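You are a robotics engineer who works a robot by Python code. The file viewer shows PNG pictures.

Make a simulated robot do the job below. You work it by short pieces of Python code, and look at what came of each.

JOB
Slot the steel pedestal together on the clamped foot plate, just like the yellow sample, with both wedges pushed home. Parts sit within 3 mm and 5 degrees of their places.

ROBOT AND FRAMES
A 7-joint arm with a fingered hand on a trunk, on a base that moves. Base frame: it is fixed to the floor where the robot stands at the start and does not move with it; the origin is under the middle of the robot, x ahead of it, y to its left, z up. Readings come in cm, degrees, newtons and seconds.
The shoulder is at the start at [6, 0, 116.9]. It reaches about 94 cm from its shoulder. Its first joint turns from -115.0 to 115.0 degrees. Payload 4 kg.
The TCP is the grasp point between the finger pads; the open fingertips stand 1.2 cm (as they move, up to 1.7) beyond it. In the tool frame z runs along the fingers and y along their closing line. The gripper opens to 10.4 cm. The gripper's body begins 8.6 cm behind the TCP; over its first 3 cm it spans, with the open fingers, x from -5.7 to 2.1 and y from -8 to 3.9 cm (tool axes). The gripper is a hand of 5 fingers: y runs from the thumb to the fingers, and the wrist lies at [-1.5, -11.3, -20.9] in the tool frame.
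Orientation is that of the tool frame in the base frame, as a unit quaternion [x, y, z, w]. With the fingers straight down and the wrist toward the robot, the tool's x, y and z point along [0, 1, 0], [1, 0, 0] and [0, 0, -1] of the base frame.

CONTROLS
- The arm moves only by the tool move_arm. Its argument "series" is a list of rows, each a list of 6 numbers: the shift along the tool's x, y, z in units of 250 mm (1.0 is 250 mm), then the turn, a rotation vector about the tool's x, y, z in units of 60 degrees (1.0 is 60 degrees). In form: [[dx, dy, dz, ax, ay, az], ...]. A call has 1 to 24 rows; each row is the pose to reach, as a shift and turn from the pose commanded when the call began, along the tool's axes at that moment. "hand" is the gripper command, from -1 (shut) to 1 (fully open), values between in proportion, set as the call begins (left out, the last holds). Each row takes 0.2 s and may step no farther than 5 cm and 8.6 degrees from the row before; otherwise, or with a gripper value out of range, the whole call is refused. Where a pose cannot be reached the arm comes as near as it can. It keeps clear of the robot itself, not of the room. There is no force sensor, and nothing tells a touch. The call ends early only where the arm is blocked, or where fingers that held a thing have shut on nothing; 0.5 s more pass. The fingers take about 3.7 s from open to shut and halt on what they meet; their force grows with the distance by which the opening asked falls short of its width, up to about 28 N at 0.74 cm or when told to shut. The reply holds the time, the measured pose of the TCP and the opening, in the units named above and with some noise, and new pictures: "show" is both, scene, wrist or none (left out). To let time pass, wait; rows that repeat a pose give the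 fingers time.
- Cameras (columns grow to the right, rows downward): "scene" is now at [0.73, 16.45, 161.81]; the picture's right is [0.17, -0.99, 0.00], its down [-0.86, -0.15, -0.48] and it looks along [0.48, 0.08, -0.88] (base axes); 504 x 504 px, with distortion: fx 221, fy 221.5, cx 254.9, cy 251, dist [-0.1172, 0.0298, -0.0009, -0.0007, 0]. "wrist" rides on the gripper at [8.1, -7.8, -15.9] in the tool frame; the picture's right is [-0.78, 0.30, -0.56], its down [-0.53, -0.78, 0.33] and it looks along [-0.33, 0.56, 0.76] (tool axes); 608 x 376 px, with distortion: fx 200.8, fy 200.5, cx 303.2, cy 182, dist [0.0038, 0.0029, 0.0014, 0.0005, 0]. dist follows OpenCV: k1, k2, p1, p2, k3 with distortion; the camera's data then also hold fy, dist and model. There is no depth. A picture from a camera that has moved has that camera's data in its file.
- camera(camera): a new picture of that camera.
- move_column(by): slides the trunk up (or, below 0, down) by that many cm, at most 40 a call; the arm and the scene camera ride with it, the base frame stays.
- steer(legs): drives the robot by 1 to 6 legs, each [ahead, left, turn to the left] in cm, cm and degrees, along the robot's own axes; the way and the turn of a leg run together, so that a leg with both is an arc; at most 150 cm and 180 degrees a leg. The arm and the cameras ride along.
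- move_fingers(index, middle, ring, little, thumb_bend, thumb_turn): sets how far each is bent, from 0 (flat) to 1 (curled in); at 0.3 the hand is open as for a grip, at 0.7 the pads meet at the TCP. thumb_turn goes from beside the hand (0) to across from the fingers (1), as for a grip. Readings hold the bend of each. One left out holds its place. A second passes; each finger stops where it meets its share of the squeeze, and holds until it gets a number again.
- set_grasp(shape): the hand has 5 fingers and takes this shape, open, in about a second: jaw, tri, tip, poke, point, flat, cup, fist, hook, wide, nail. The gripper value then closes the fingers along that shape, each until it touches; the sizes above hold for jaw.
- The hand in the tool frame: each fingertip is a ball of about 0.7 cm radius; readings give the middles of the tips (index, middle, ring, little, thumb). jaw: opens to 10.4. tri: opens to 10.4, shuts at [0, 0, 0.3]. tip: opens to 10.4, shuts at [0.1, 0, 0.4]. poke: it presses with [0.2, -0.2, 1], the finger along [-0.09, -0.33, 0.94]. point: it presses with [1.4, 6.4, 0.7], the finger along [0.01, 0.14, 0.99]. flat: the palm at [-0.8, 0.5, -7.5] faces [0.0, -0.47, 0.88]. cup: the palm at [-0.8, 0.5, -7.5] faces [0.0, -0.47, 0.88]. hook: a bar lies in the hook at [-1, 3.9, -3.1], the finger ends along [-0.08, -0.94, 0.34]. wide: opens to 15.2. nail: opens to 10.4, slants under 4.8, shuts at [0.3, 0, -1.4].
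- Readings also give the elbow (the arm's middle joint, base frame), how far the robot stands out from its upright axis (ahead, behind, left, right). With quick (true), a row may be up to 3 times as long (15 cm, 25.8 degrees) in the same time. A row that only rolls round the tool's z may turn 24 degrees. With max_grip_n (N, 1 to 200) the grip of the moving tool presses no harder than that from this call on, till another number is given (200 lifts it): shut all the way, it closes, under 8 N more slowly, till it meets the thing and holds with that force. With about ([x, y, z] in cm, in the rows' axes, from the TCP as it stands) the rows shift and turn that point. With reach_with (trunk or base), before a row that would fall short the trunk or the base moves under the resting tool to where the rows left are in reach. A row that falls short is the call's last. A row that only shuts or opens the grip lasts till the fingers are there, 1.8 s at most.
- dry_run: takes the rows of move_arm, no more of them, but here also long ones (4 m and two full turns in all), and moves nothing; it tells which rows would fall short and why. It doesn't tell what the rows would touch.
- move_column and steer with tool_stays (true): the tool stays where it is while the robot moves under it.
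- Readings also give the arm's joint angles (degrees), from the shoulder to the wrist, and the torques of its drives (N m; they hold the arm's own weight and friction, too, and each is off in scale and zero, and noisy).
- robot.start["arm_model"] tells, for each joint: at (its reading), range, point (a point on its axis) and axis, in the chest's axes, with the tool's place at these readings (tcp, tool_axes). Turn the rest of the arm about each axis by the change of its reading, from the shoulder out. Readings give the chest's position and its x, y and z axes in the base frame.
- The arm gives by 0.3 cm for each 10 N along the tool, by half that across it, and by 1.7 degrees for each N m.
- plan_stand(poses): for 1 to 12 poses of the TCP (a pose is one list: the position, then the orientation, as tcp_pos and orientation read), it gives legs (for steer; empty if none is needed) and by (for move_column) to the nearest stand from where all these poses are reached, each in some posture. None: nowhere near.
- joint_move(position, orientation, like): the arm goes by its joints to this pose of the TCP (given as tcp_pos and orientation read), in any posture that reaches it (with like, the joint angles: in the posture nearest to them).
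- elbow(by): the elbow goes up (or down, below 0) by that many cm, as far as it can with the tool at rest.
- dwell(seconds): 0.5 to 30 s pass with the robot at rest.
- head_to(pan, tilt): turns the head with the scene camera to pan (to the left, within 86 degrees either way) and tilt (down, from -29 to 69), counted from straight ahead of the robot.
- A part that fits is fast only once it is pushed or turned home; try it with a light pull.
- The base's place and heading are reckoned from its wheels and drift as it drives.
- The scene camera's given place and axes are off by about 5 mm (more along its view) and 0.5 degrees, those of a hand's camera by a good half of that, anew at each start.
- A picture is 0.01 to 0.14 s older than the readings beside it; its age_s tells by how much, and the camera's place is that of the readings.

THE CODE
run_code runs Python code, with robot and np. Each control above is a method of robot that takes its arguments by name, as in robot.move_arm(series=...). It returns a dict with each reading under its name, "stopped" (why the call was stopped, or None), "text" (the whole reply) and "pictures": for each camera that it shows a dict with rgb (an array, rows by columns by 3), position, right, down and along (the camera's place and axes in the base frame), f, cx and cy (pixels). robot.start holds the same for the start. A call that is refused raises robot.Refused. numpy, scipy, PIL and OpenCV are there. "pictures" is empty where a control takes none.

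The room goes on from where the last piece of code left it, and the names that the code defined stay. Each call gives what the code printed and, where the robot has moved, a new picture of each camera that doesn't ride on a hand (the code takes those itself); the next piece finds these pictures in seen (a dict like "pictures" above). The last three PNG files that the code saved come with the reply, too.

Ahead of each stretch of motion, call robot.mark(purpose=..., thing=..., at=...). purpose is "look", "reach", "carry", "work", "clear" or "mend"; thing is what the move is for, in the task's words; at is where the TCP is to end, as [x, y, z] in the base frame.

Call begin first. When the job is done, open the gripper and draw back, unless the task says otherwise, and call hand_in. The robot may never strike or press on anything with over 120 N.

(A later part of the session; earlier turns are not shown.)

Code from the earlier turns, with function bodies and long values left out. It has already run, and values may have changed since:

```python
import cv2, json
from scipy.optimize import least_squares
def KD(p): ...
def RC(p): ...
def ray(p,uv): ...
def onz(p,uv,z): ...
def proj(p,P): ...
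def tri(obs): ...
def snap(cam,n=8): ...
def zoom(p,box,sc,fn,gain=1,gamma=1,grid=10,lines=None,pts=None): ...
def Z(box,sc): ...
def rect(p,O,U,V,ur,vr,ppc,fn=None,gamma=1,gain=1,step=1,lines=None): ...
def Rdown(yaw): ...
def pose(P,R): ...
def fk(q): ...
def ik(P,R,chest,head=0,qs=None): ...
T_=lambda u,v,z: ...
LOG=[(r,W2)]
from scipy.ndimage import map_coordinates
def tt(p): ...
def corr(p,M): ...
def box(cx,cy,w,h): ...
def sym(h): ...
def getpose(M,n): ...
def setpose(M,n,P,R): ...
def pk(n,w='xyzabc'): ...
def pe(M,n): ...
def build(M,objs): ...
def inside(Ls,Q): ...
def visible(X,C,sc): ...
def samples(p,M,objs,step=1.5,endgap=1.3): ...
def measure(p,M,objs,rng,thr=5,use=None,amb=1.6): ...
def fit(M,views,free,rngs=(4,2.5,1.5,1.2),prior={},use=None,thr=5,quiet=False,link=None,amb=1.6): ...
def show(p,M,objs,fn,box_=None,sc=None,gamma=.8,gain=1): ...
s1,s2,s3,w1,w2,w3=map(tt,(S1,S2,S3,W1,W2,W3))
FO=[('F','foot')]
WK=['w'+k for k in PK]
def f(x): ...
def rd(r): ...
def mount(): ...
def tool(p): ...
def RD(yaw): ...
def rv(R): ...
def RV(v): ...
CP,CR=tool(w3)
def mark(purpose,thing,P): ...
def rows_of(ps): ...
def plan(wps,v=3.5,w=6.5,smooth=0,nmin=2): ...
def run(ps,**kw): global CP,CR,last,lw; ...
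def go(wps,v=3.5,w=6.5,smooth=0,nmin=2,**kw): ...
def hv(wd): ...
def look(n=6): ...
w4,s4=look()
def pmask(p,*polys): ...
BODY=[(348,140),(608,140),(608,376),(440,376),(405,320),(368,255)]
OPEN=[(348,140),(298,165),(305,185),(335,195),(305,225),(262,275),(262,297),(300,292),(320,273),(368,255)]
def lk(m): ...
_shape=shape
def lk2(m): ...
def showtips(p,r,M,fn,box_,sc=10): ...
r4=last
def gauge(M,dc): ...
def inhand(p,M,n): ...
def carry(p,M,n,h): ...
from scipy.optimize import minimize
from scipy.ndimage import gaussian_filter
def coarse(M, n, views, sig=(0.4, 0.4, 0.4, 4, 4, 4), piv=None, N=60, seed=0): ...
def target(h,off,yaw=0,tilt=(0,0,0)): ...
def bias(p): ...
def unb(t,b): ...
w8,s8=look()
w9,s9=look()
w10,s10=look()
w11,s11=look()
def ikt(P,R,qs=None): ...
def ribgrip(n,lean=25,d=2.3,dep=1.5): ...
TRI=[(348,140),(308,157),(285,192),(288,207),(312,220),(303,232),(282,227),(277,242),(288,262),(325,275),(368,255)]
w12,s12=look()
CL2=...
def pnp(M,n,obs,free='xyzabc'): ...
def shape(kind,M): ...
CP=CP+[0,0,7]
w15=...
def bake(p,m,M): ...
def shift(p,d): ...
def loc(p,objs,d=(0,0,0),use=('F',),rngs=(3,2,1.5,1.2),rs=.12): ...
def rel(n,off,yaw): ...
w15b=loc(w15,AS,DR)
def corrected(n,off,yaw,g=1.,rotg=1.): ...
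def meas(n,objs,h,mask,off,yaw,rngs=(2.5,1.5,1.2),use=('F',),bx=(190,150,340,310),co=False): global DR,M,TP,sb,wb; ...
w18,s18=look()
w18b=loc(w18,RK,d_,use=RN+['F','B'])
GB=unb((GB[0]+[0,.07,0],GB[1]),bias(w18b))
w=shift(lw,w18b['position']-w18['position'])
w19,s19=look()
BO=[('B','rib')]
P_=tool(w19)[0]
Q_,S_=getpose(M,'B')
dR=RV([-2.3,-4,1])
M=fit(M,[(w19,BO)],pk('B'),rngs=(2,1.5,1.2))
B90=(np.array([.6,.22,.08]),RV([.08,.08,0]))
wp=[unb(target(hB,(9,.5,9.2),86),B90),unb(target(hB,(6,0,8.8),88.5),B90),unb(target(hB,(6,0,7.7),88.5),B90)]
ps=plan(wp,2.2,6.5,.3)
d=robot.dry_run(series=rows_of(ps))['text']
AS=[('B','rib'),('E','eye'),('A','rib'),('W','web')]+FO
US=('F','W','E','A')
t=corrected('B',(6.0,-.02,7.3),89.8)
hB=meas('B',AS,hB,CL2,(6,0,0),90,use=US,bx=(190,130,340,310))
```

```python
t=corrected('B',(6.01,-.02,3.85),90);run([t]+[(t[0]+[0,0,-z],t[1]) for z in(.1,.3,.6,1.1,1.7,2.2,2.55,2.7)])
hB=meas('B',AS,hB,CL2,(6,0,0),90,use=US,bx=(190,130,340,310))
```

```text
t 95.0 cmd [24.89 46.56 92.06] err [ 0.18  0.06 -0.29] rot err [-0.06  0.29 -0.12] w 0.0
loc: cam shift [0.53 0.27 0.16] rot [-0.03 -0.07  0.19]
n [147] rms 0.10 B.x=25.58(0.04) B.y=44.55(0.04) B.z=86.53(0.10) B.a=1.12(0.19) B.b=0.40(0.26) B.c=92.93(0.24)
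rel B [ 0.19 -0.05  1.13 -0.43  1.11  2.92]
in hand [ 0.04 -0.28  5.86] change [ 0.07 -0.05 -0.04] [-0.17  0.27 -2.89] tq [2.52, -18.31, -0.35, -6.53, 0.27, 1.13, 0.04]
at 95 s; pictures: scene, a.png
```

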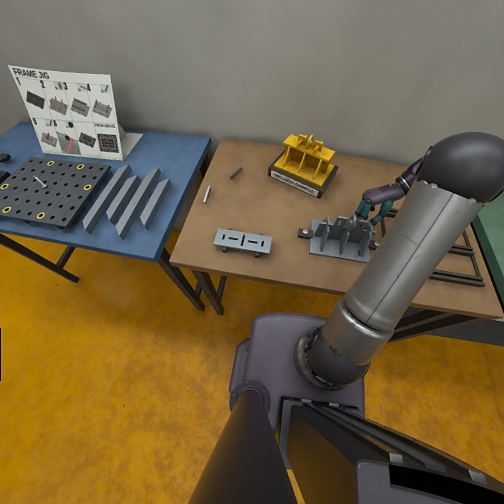

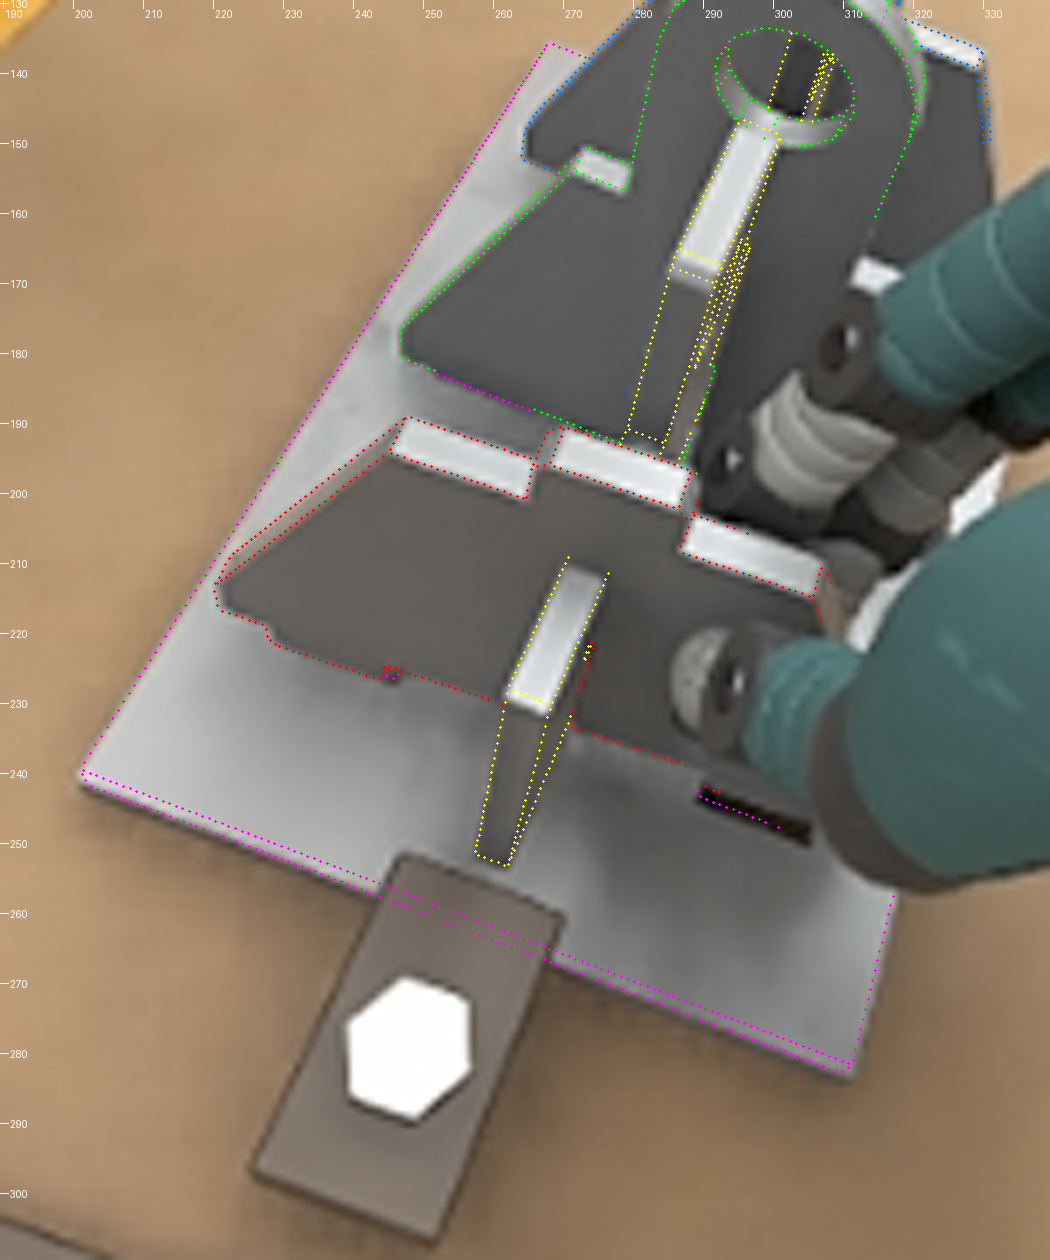

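```python
def gmaps(p,sigs=(1.5,.6)):
    a=p['rgb'].astype(np.float32);gx=cv2.Sobel(a,-1,1,0)/8;gy=cv2.Sobel(a,-1,0,1)/8;mg=np.sqrt((gx**2+gy**2).mean(2))+1e-3;Gs=[]
    for j in range(12):
        g=np.sqrt(((gx*np.cos(j*np.pi/12)+gy*np.sin(j*np.pi/12))**2).mean(2));Gs.append(np.tanh(g/20)*(g/mg)**8)
    return {s:gaussian_filter(np.array(Gs),(0,s,s)) for s in sigs}
_loc=loc
def loc(p,objs,d=(0,0,0),use=('F',),rngs=None,rs=.12,sg=.25):
    p1=shift(p,d);I,F,uv,dd,own=samples(p1,M,objs);k=np.isin(own,[i for i,o in enumerate(objs) if o[0] in use]);sc=build(M,objs);A=np.vstack([o['A'] for o in sc]);B=np.vstack([o['B'] for o in sc])
    X=(A[I]+(B-A)[I]*F[:,None])[k];ang=(np.round(np.arctan2(dd[k,0],-dd[k,1])/np.pi*12).astype(int))%12;G=gmaps(p);q=corr(p1,M)
    def cost(x,s):
        u=proj(q,X-x);return -map_coordinates(G[s],[ang,u[:,1],u[:,0]],order=1).sum()
    c0=np.random.RandomState(0).randn(600,3)*sg;c0=c0[np.argsort([cost(x,.6) for x in c0])[:6]]
    rs_=[minimize(cost,x,args=(.6,),method='Nelder-Mead',options=dict(initial_simplex=np.r_[[x],x+.05*np.eye(3)],xatol=.005,fatol=.1)) for x in c0];x=min(rs_,key=lambda r:r.fun).x
    return _loc(p,objs,np.array(d)+x,use,(1.5,1.2,1.),rs)
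DR=np.array([.55,.2,.05])
hB=meas('B',AS,hB,CL2,(6,0,0),90,use=US,bx=(190,130,340,310));print(last['fingertips'])
```

```text
loc: cam shift [0.33 0.29 0.01] rot [-0.13 -0.07  0.25]
n [146] rms 0.10 B.x=25.38(0.04) B.y=44.52(0.04) B.z=86.37(0.10) B.a=1.15(0.19) B.b=0.49(0.26) B.c=92.97(0.24)
rel B [-0.01 -0.08  0.97 -0.52  1.14  2.96]
in hand [ 0.04 -0.28  5.86] change [-0.  0.  0.] [-0.03 -0.01  0.01] tq [2.52, -18.31, -0.35, -6.53, 0.27, 1.13, 0.04]
[[0.86, 0.41, 0.43], [-0.91, 0.5, 0.39], [-2.52, -0.4, -6.66], [-3.69, -0.61, -7.08], [0.02, -0.94, 0.3]]
at 95 s; pictures: a.png
```

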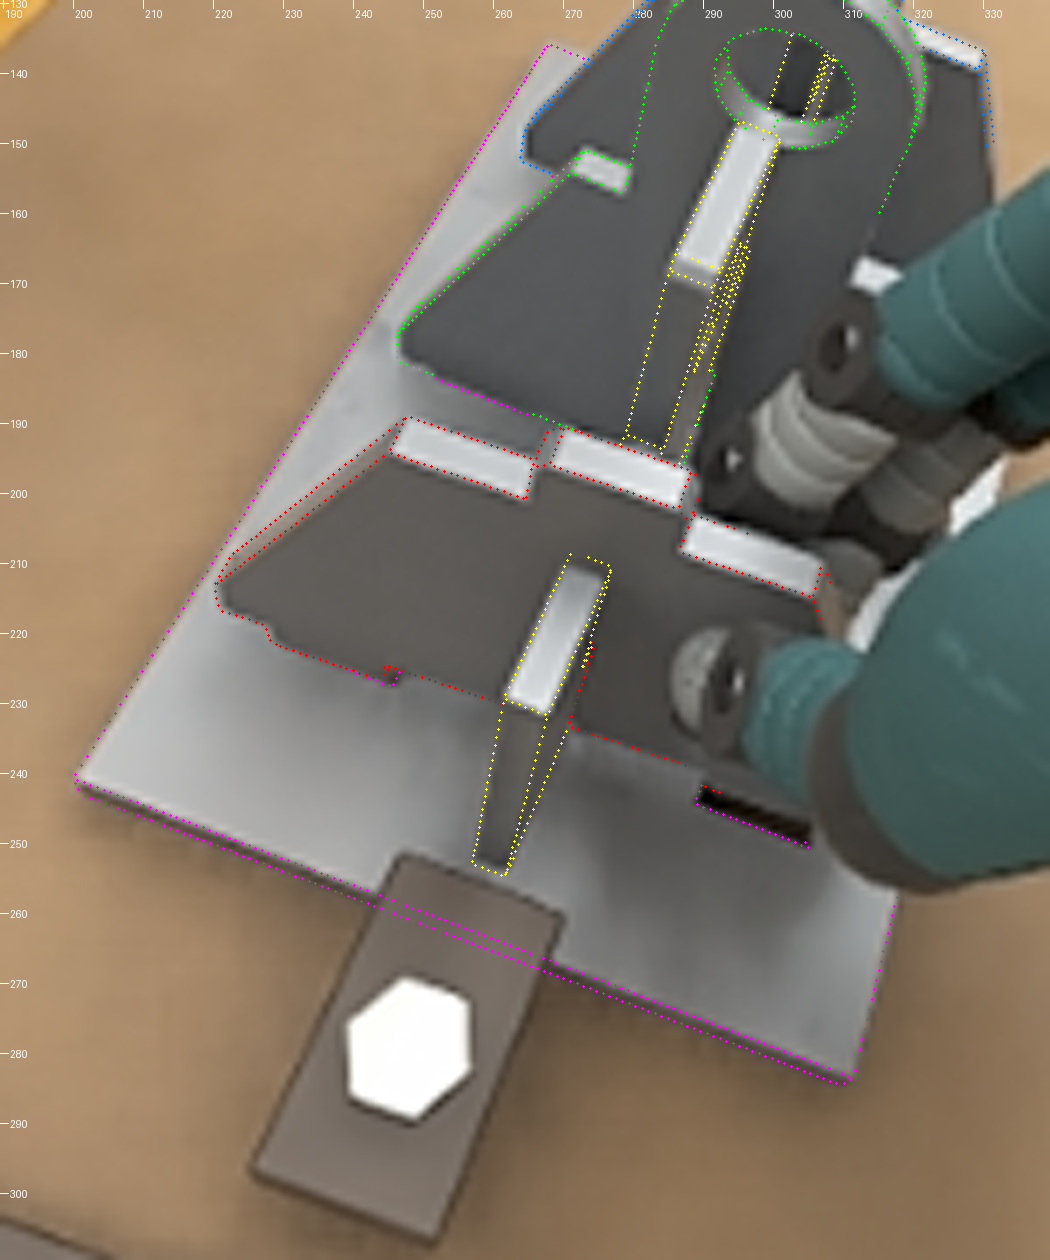

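```python
t=corrected('B',(6.0,-.02,.95),90);go([t],w=1.5)
hB=meas('B',AS,hB,CL2,(6,0,0),90,use=US,bx=(190,130,340,310));print(last['fingertips'])
```

```text
t 96.5 cmd [24.92 46.57 92.06] err [ 0.14  0.1  -0.11] rot err [0.07 0.33 0.12] w 0.0
loc: cam shift [ 0.47  0.19 -0.01] rot [-0.12 -0.1   0.09]
n [143] rms 0.10 B.x=25.51(0.05) B.y=44.61(0.04) B.z=86.55(0.12) B.a=0.13(0.21) B.b=-0.44(0.28) B.c=87.79(0.23)
rel B [ 0.12  0.01  1.15  0.45  0.13 -2.21]
in hand [ 0.01 -0.28  5.8 ] change [-0.02 -0.   -0.06] [-0.98 -0.4   2.05] tq [1.98, -19.22, 0.63, -6.42, 0.94, 1.48, 0.07]
[[0.82, 0.39, 0.36], [-0.91, 0.42, 0.44], [-2.52, -0.4, -6.66], [-3.69, -0.61, -7.08], [0.02, -1.04, 0.34]]
at 97 s; pictures: scene, a.png
```

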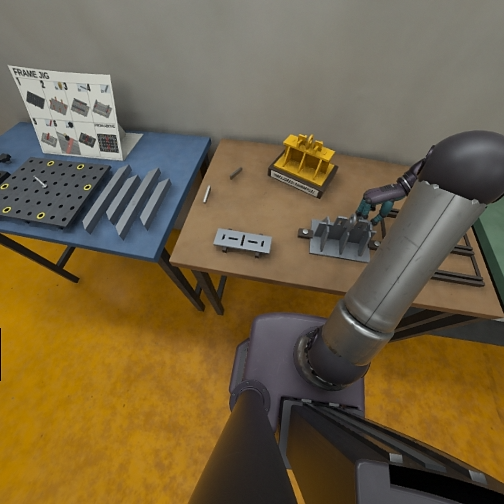

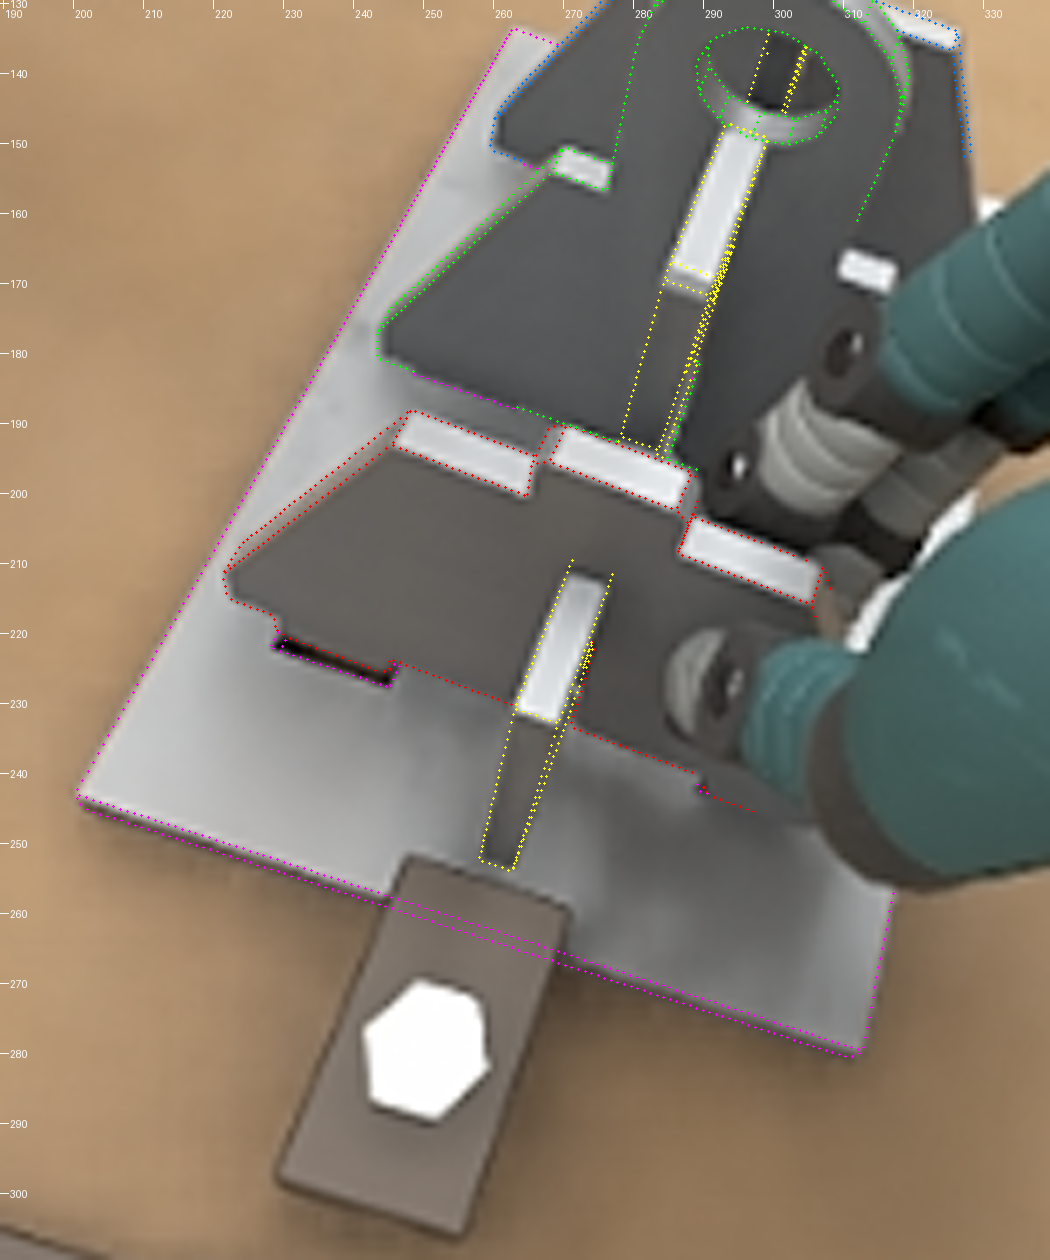

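```python
t=corrected('B',(6.02,-.02,.95),90,rotg=.75);go([t],w=1.5)
hB=meas('B',AS,hB,CL2,(6,0,0),90,use=US,bx=(190,130,340,310));print(last['fingertips'])
e=rel('B',(6,0,0),90)
if abs(e[0])+abs(e[5])*.066<.1:
    run([(CP+[-e[0]*.5,0,-z],CR) for z in(.15,.4,.65,.9,e[2]+.1,e[2]+.2)])
    hB=meas('B',AS,hB,CL2,(6,0,0),90,use=US,bx=(190,130,340,310))
```

```text
t 97.3 cmd [24.75 46.57 91.85] err [ 0.26  0.05 -0.18] rot err [-0.11  0.36  0.08] w 0.0
loc: cam shift [0.43 0.26 0.02] rot [-0.11 -0.09  0.12]
n [132] rms 0.09 B.x=25.43(0.05) B.y=44.60(0.05) B.z=86.23(0.12) B.a=0.33(0.25) B.b=-0.25(0.30) B.c=89.38(0.26)
rel B [ 0.04 -0.    0.83  0.25  0.32 -0.62]
in hand [-0.03 -0.23  5.87] change [-0.04  0.04  0.07] [-0.25 -0.31 -0.06] tq [1.1, -18.3, 0.44, -6.83, 0.8, 1.45, 0.06]
[[0.82, 0.39, 0.36], [-0.91, 0.42, 0.44], [-2.52, -0.4, -6.66], [-3.69, -0.61, -7.08], [0.02, -1.04, 0.34]]
rel B [ 0.04 -0.    0.83  0.25  0.32 -0.62]
t 98.9 cmd [24.73 46.57 90.82] err [ 0.14  0.09 -0.03] rot err [-0.    0.21  0.11] w 0.0
loc: cam shift [0.5  0.25 0.06] rot [-0.17 -0.09  0.15]
n [134] rms 0.10 B.x=25.38(0.04) B.y=44.58(0.04) B.z=85.45(0.11) B.a=0.29(0.22) B.b=0.17(0.28) B.c=89.67(0.27)
rel B [-0.01 -0.02  0.05 -0.17  0.29 -0.33]
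in hand [ 0.01 -0.24  5.83] change [ 0.04 -0.01 -0.04] [-0.03  0.48 -0.23] tq [1.04, -16.36, 0.81, -4.07, 0.52, 0.91, 0.0]
at 99 s; pictures: scene, a.png
```

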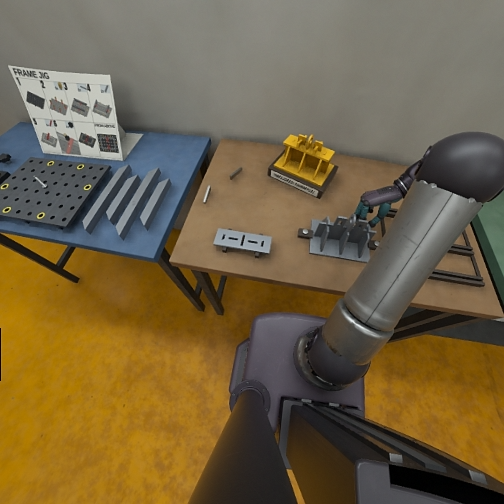

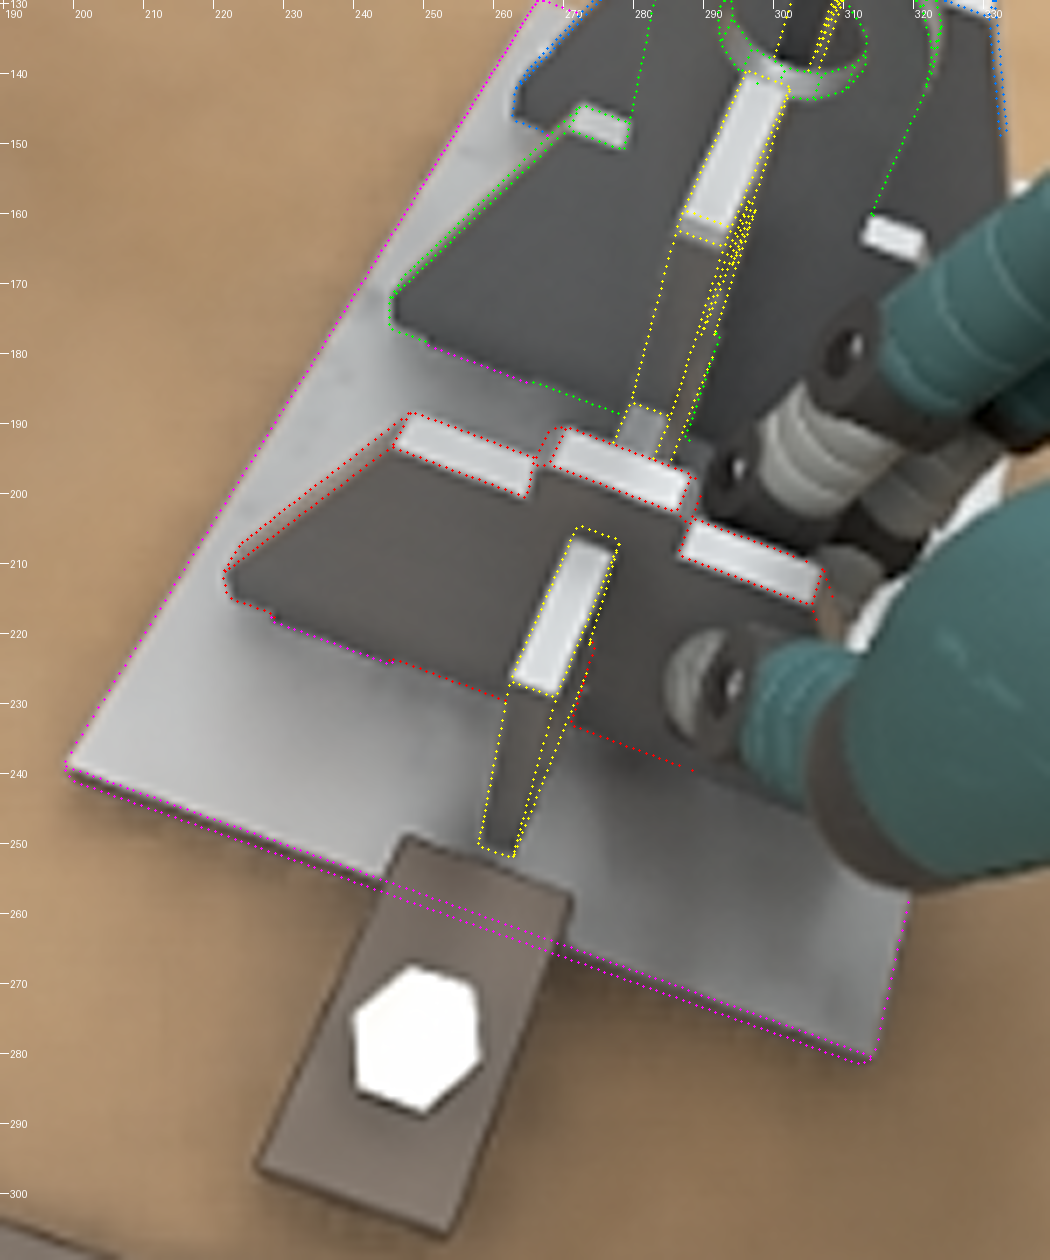

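```python
setpose(M,'B',pe(M,'F')[:3]+[6,0,0],(0,0,90));w20,s20=wb,sb
s3c=corr(s3,M);q15=corr(w15b,M)
zoom(s3,(190,140,290,255),10,'a.png');zoom(w15b,(235,90,425,175),7,'b.png');zoom(w1,(0,10,100,50),12,'c.png')
```

```text
at 99 s; pictures: a.png, b.png, c.png
```

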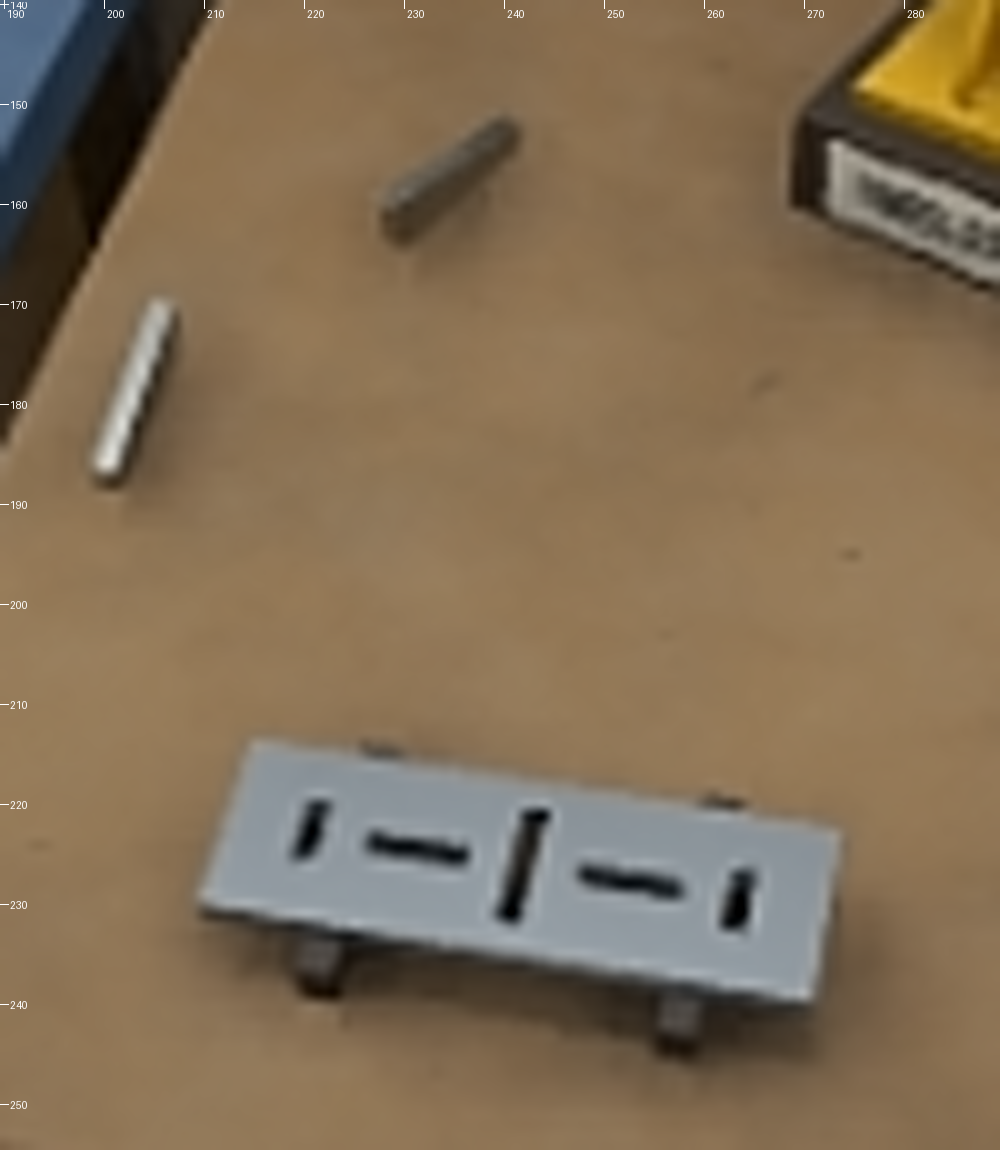

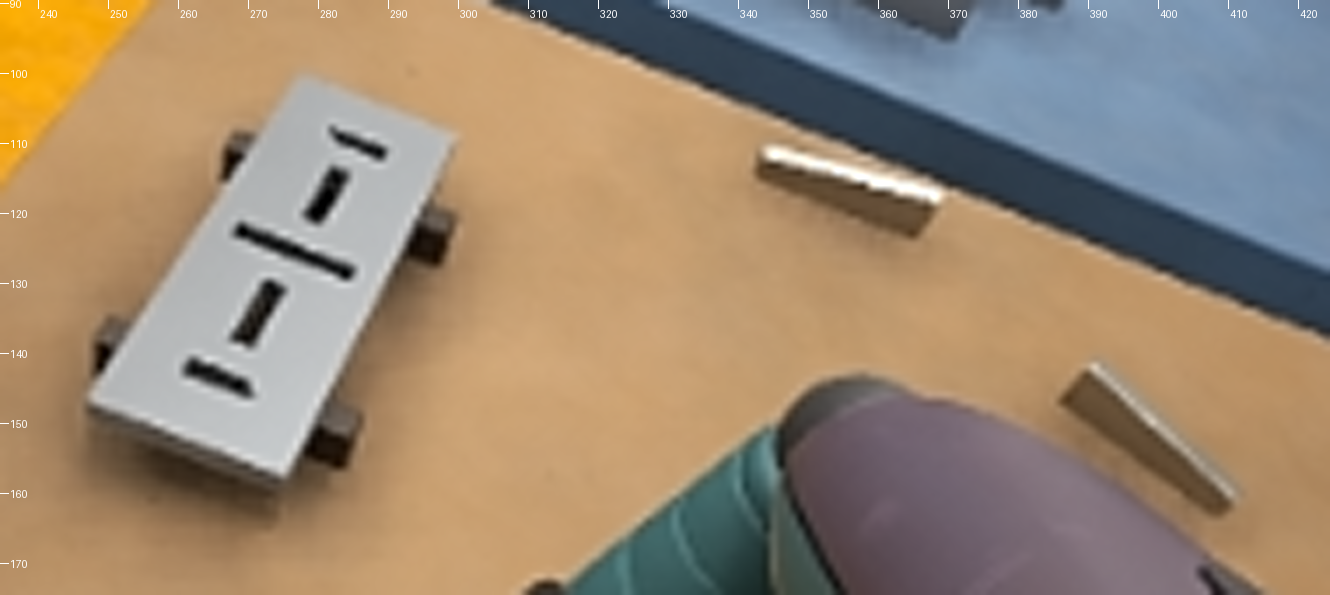

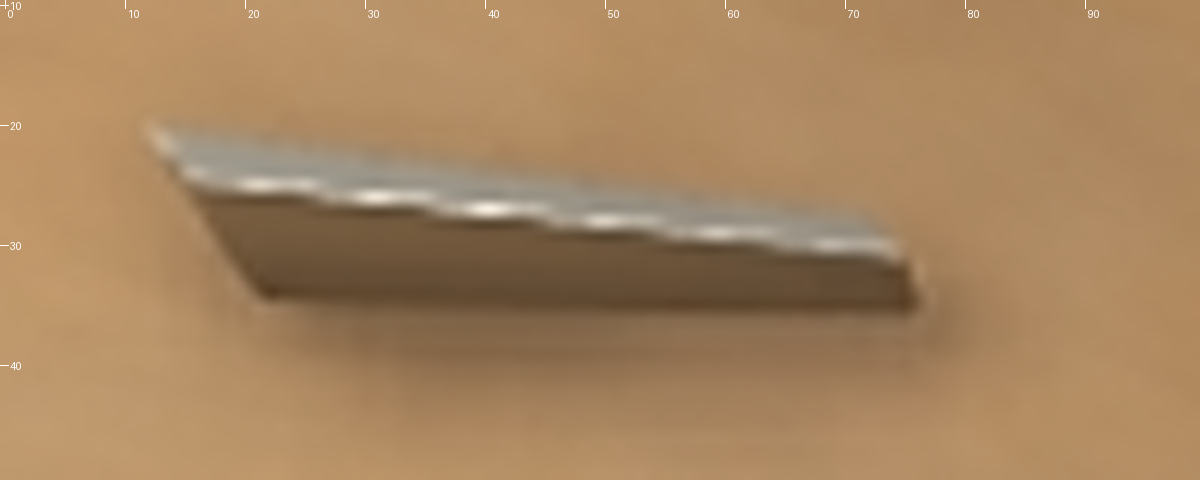

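```python
za=Z((190,140),10);zb=Z((235,90),7);zc=Z((0,10),12);w1c=corr(w1,M)
cs=[tri([(s3c,za(*a)),(q15,zb(*b))]) for a,b in[((198,903),(301,73)),((253,738),(457,136)),((843,830),(286,479)),((812,1003),(87,400))]]
for x in cs: print(x)
C=np.array([x[0] for x in cs]);e=C[2]+C[3]-C[0]-C[1];M.update(cL=17.,cW=5.6,csw=.72,cel=3.9,ctl=2.12,cll=2.92,ct=.6)
setpose(M,'C',C.mean(0)-[0,0,.6],(0,0,np.degrees(np.arctan2(e[1],e[0]))));CO=[('C','cap')]
M['cL']=np.linalg.norm(e)/2;M['cW']=np.linalg.norm(C[1]+C[2]-C[0]-C[3])/2
M=fit(M,[(s3,CO),(w15b,CO)],pk('C','xyzc')+['cL','cW','ct'],rngs=(2,1.5,1.2),amb=.5)
print('K1 tip top',tri([(s3c,za(107,475)),(q15,zb(764,154))]),'head top',tri([(s3c,za(163,300)),(q15,zb(943,195))]))
print('K2 head top',tri([(s3c,za(388,205)),(q15,zb(1092,366)),(w1c,zc(168,152))]),'tip top',tri([(s3c,za(510,122)),(q15,zb(1236,497)),(w1c,zc(885,235))]))
print('K2 head bottom',tri([(q15,zb(1060,402)),(w1c,zc(259,300))]),'tip bottom',tri([(q15,zb(1222,517)),(w1c,zc(922,311))]))
show(w15b,M,CO,'a.png')
```

```text
(array([-19.05,  34.65,  87.12]), [0.75, 0.84])
(array([-19.09,  40.39,  87.1 ]), [0.61, 0.72])
(array([-2.14, 40.44, 86.93]), [0.41, 0.59])
(array([-2.17, 34.66, 86.97]), [0.45, 0.63])
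n [75, 68] rms 0.15 C.x=-10.63(0.05) C.y=37.48(0.02) C.z=378.31(1738.65) C.c=0.13(0.20) cL=16.78(0.13) cW=5.71(0.08) ct=-291.35(1738.64)
K1 tip top (array([-27.21,  51.06,  85.66]), [1.02, 1.22]) head top (array([-27.25,  57.98,  86.86]), [0.96, 1.24])
K2 head top (array([-21.25,  64.74,  86.29]), [0.97, 1.45, 2.35]) tip top (array([-18.31,  71.  ,  85.52]), [0.89, 1.36, 2.31])
K2 head bottom (array([-19.05,  63.67,  86.34]), [0.19, 0.29]) tip bottom (array([-16.04,  69.62,  86.65]), [0.07, 0.09])
at 99 s; pictures: a.png
```

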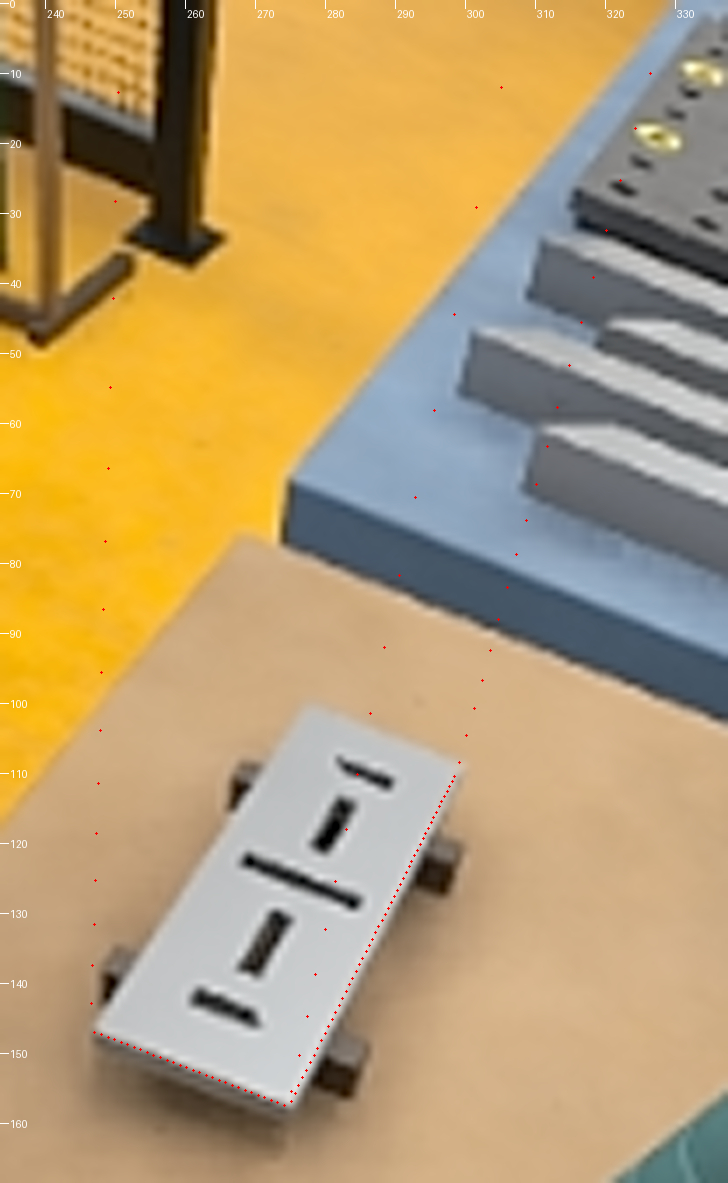

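```python
M.update(cL=17.,cW=5.8,ct=.6);setpose(M,'C',(-10.62,37.5,86.45),(0,0,.1))
mark('clear','last rib',CP+[0,3,11])
run([(CP,CR)],hand=hv(2.6))
go([(CP+[0,3,11],CR)],v=3.3)
def capgrip(dz=0):
    P,R=getpose(M,'C');Rt=RD(M['C.c']);return P+[0,0,.28+dz]-Rt@[-.28,-.05,.35],Rt
mark('reach','cap plate',capgrip()[0])
r=robot.move_fingers(index=.4,middle=.4,thumb_bend=.4,ring=.3,little=.3)
w21,s21=look();pmask(w21,BODY,OPEN,TRI)
ps=plan([((3,41,101.5),RD(15)),capgrip(7)],3.3,7,1.);d=robot.dry_run(series=rows_of(ps))['text'];print(len(ps),d[:400])
assert d.startswith('every')
run(ps);print(last['fingertips'],last['joint angles'])
MID=[(348,140),(310,150),(294,178),(296,193),(325,207),(305,228),(272,245),(270,275),(300,282),(325,275),(368,255)]
w22,s22=look();pmask(w22,BODY,MID)
M=coarse(M,'C',[(w22,CO)],sig=(.4,.4,.3,.01,.01,.5))
M=fit(M,[(w22,CO)],pk('C','xyzc')+['cL','cW','csw','cel','ctl','cll'],rngs=(2,1.5,1.2))
show(w22,M,CO,'a.png')
```

```text
t 100.5 cmd [24.73 46.57 90.82] err [ 0.17 -0.08 -0.13] rot err [-0.25  0.27  0.03] w 2.71
t 102.1 cmd [ 24.73  49.57 101.82] err [ 0.05 -0.04 -0.22] rot err [-0.17  0.35  0.05] w 2.71
18 every row is in reach
fingertips at the last pose, as now bent (base frame): [[20.8, 38.4, 93.7], [22.1, 37.2, 93.7], [20.7, 33.4, 96.4], [21.2, 32.2, 97.6], [15.2, 31.0, 93.7]]
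t 110.4 cmd [-10.9   37.55  94.08] err [-0.02 -0.13  0.  ] rot err [ 0.37  0.06 -0.04] w 7.79
[[0.54, 4.61, 0.47], [-1.13, 4.63, 0.48], [-2.77, 6.0, 0.0], [-4.34, 5.55, -1.82], [-0.36, -4.66, 0.22]] [69.1, 1.0, 122.4, 123.2, -46.9, 43.5, 85.4]
coarse [ 0.09  0.05  0.01 -0.   -0.   -0.17] [-319, -319, -319, -319, -319]
n [235] rms 0.15 C.x=-10.57(0.03) C.y=37.51(0.03) C.z=86.54(0.08) C.c=0.09(0.11) cL=16.91(0.06) cW=5.80(0.03) csw=0.69(0.02) cel=3.93(0.07) ctl=2.07(0.07) cll=2.89(0.07)
at 110 s; pictures: scene, a.png
```

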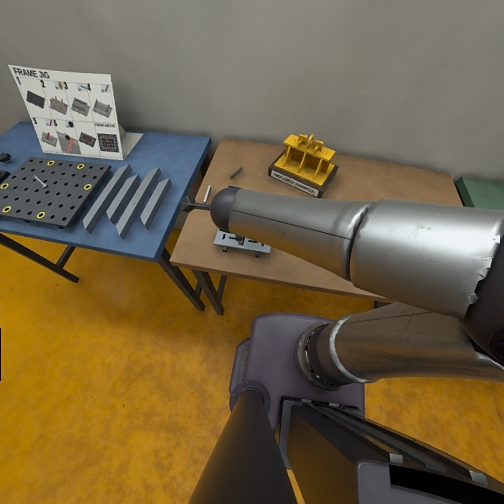

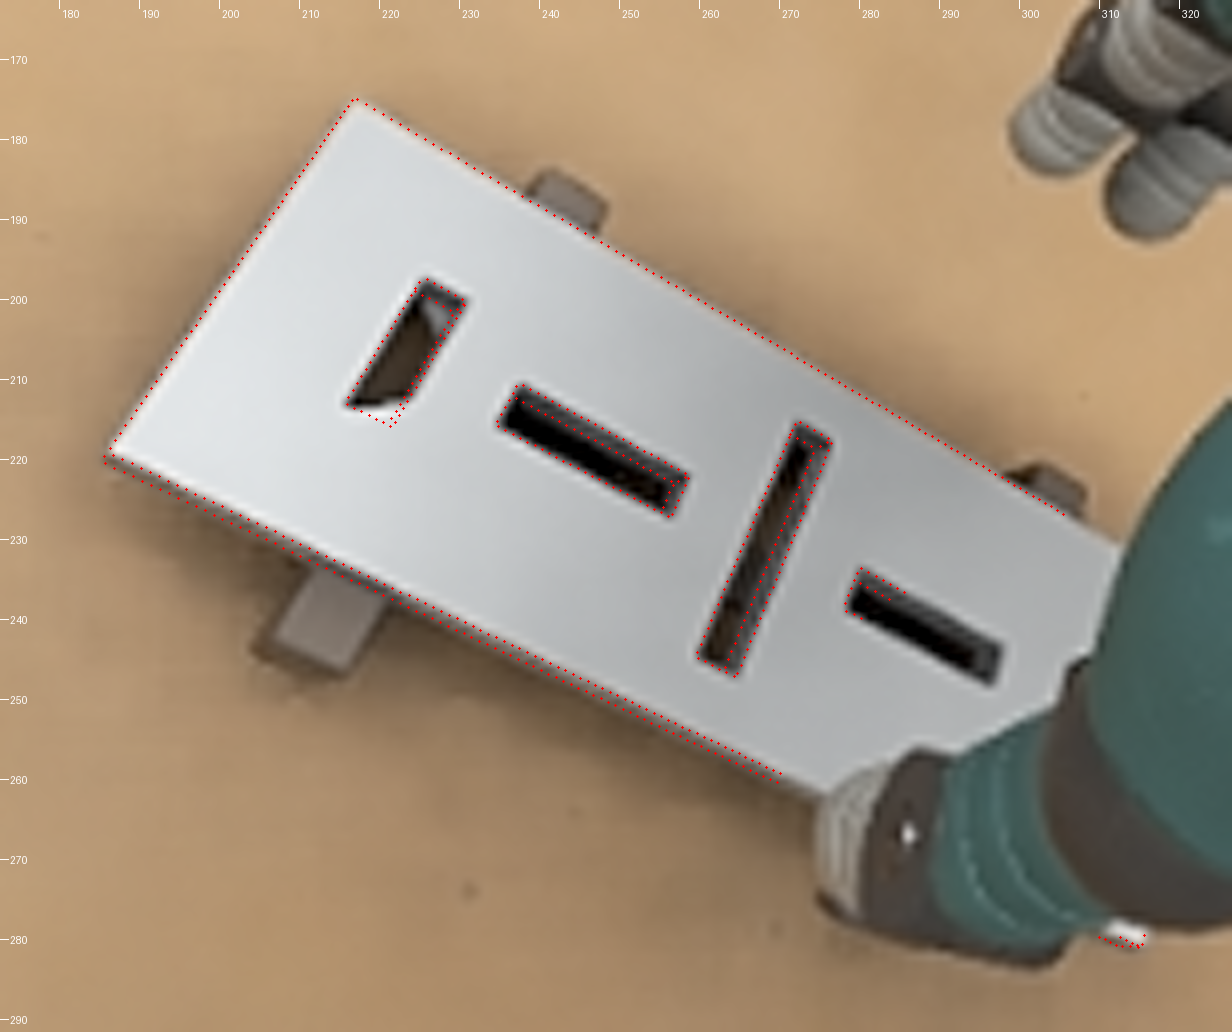

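```python
M_old=dict(M)
gauge(M,(.014,-.063,-.547));print(pe(M,'F'),pe(M,'C'),[round(M[k],2) for k in WK])
for nm,p,o in(('w8',w8,[('W','web')]+FO),('w9',w9,[('W','web')]+FO),('w10',w10,[('W','web')]+FO),('w3',w3,FO),('w12',w12,[('W','web')]+FO),('w15',w15,[('W','web')]+FO),('w21',w21,AS)):
    print(nm,end=' ');q=loc(p,o)
showtips(w3,LOG[1][0],M,'a.png',(255,150,365,300),8);showtips(w22,last,M,'b.png',(260,150,365,290),8)
show(q,M,AS,'c.png')
```

```text
[19.19 44.35 85.85  0.    0.    0.  ] [-10.78  37.25  86.99  -0.    -0.     0.09] [0.18, 0.1, -0.43, 0.06, 0.65, 0.31]
w8 loc: cam shift [-0.1  -0.07  0.01] rot [-0.06 -0.03  0.02]
w9 loc: cam shift [-0.01 -0.   -0.11] rot [-0.07  0.01  0.01]
w10 loc: cam shift [-0.04  0.11 -0.05] rot [-0.05  0.03  0.04]
w3 loc: cam shift [-0.09 -0.1   0.04] rot [-0.1   0.06  0.03]
w12 loc: cam shift [-0.17 -0.03  0.08] rot [-0.25  0.11  0.12]
w15 loc: cam shift [0.08 0.   0.09] rot [-0.01 -0.07  0.16]
w21 loc: cam shift [ 0.14 -0.09 -0.13] rot [ 0.01 -0.01  0.05]
at 110 s; pictures: a.png, b.png, c.png
```

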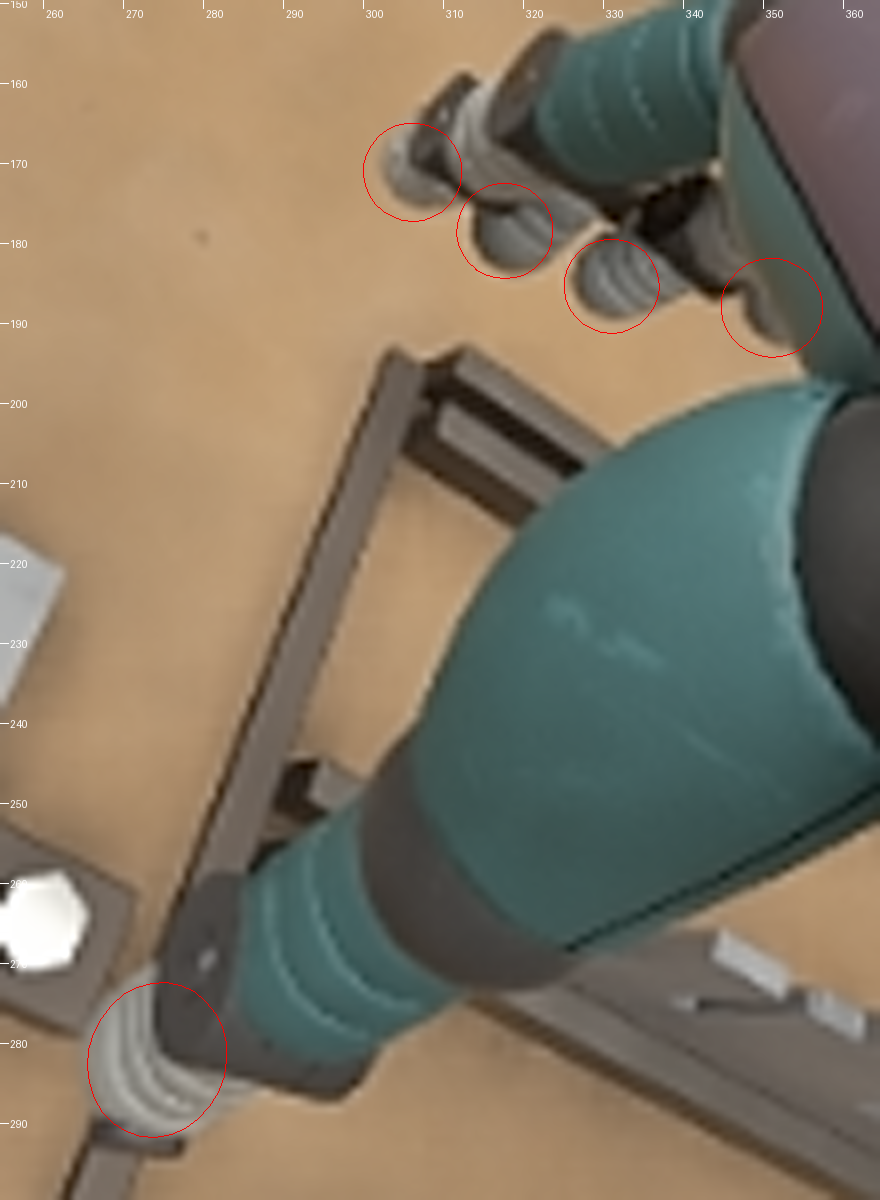

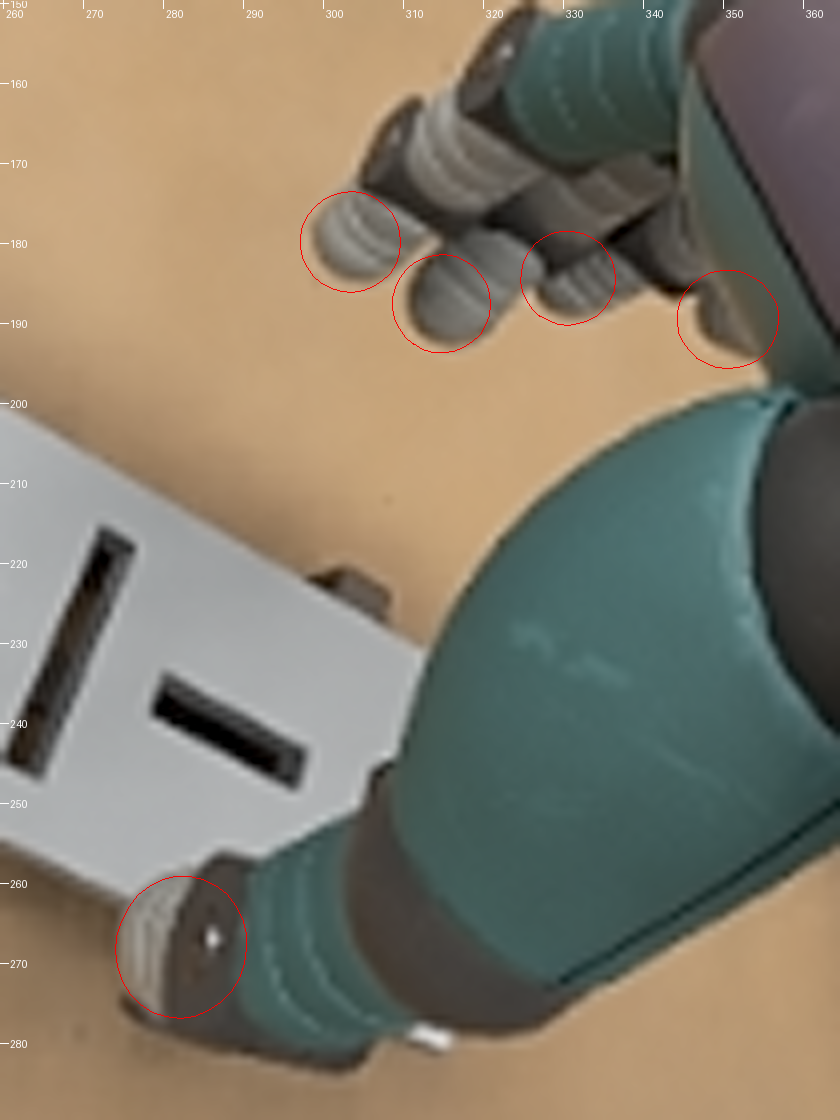

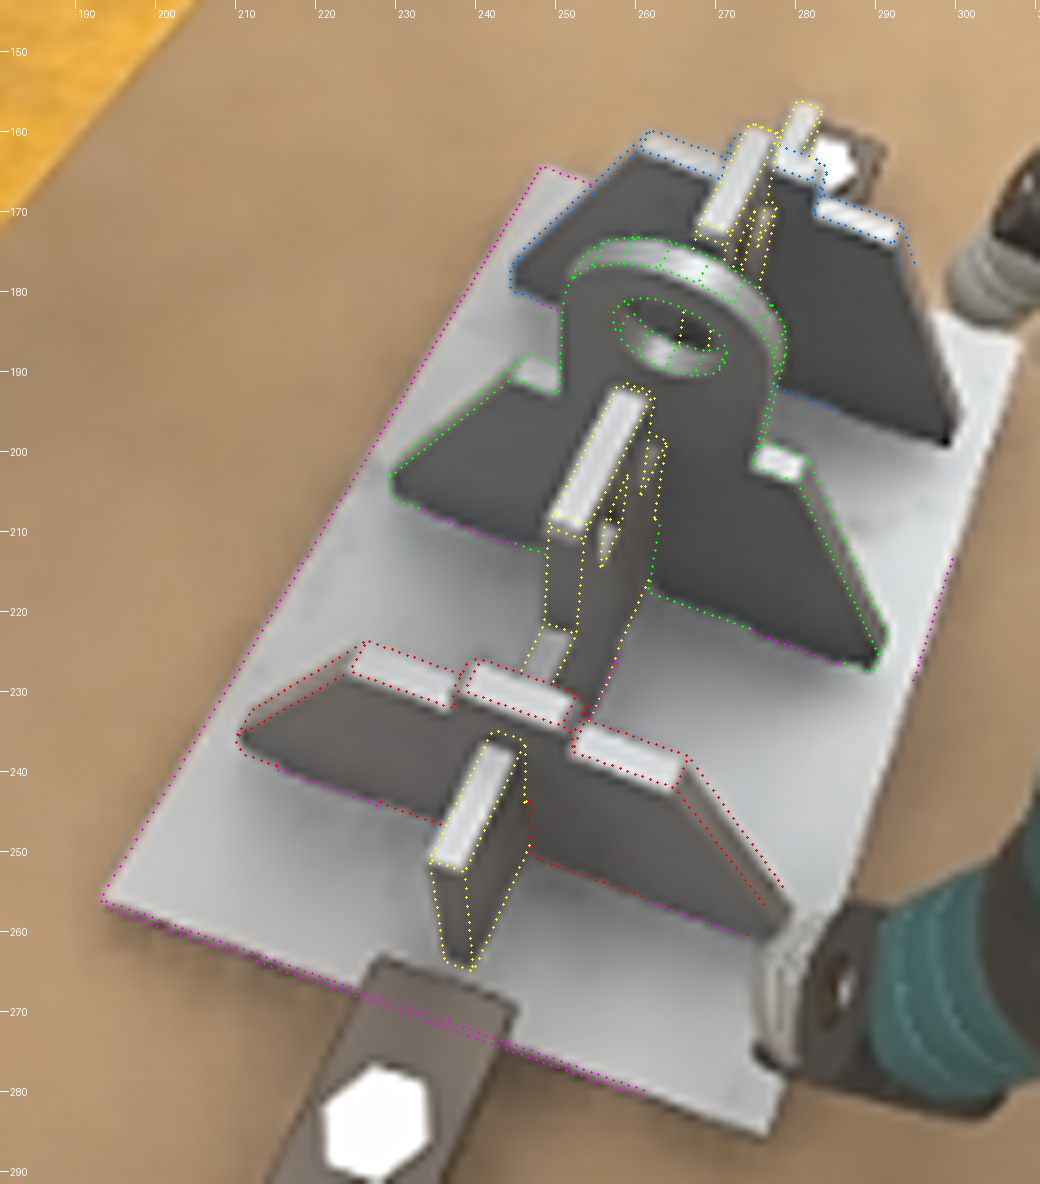

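```python
_shape0=_shape
def _shape(kind,M):
    return _shape0(kind,{**M,'wb':M['wbot']} if kind=='web' else M)
M['wbot']=.5
WF=[('W','web')]+FO
views=[(w1,FO),(w2,FO),(w3,FO),(w10,WF),(w11,WF),(w12,WF),(w15,WF),(w21,AS)]
# camera pose of each view from the picture alone, then hand-eye over them
est=[]
for p,o in views:
    q=corr(loc(p,o,rs=1.,use=('F',)),M);est.append((p,q))
FP=pe(M,'F')[:3];Xs=FP+np.array([[a,b_,0] for a in(-8,8) for b_ in(-6,6)])
tipobs=[(w3,LOG[1][0]['fingertips'][1],(318.9,178.3)),(w3,LOG[1][0]['fingertips'][2],(331.8,184.4)),(w22,last['fingertips'][0],(304.2,179.2)),(w22,last['fingertips'][1],(315.9,187.4)),(w4,r4['fingertips'][0],(296.0,195.3)),(w4,r4['fingertips'][1],(309.3,203.7))]
def f(x):
    m=dict(zip(WK,x[:6]));R=[]
    for p,q in est:
        c_=corr(p,m);Xw=(Xs-FP)@RV([0,0,x[9]]).T+FP+x[6:9];e=(Xw-c_['position'])@RC(c_).T-(Xs-q['position'])@RC(q).T
        R+=list(e.mean(0)/.08)+list(((e-e.mean(0))/.04).ravel())
    for p,t,uv in tipobs:
        P,Rr=tool(p);R+=list((proj(corr(p,m),P+Rr@np.array(t))[0]-uv)/.7)
    return np.r_[R,x[:6]/.5]
s=least_squares(f,np.r_[[M[k] for k in WK],0,0,0,0]);print(s.x,np.sqrt(np.diag(np.linalg.inv(s.jac.T@s.jac))),np.sqrt(np.mean(s.fun**2)))
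```

```text
loc: cam shift [-0.15 -0.05  0.02] rot [-0.17  0.11  0.08]
loc: cam shift [-0.    0.13  0.06] rot [-0.48  0.26  0.02]
loc: cam shift [0.02 0.05 0.06] rot [-0.37  0.26  0.05]
loc: cam shift [0.03 0.23 0.  ] rot [-0.36  0.2   0.06]
loc: cam shift [0.12 0.18 0.11] rot [-0.46  0.27  0.  ]
loc: cam shift [-0.16  0.12  0.17] rot [-0.52  0.08  0.16]
loc: cam shift [-0.14 -0.02  0.1 ] rot [ 0.04 -0.47  0.23]
loc: cam shift [-0.07 -0.13 -0.01] rot [ 0.14 -0.38  0.18]
[ 0.25  0.04 -0.41 -0.14  0.2   0.12  0.03 -0.08 -0.01  0.15] [0.04 0.04 0.07 0.08 0.08 0.11 0.04 0.04 0.07 0.14] 0.42355563816763264
at 110 s; pictures: none, as the robot has not moved
```

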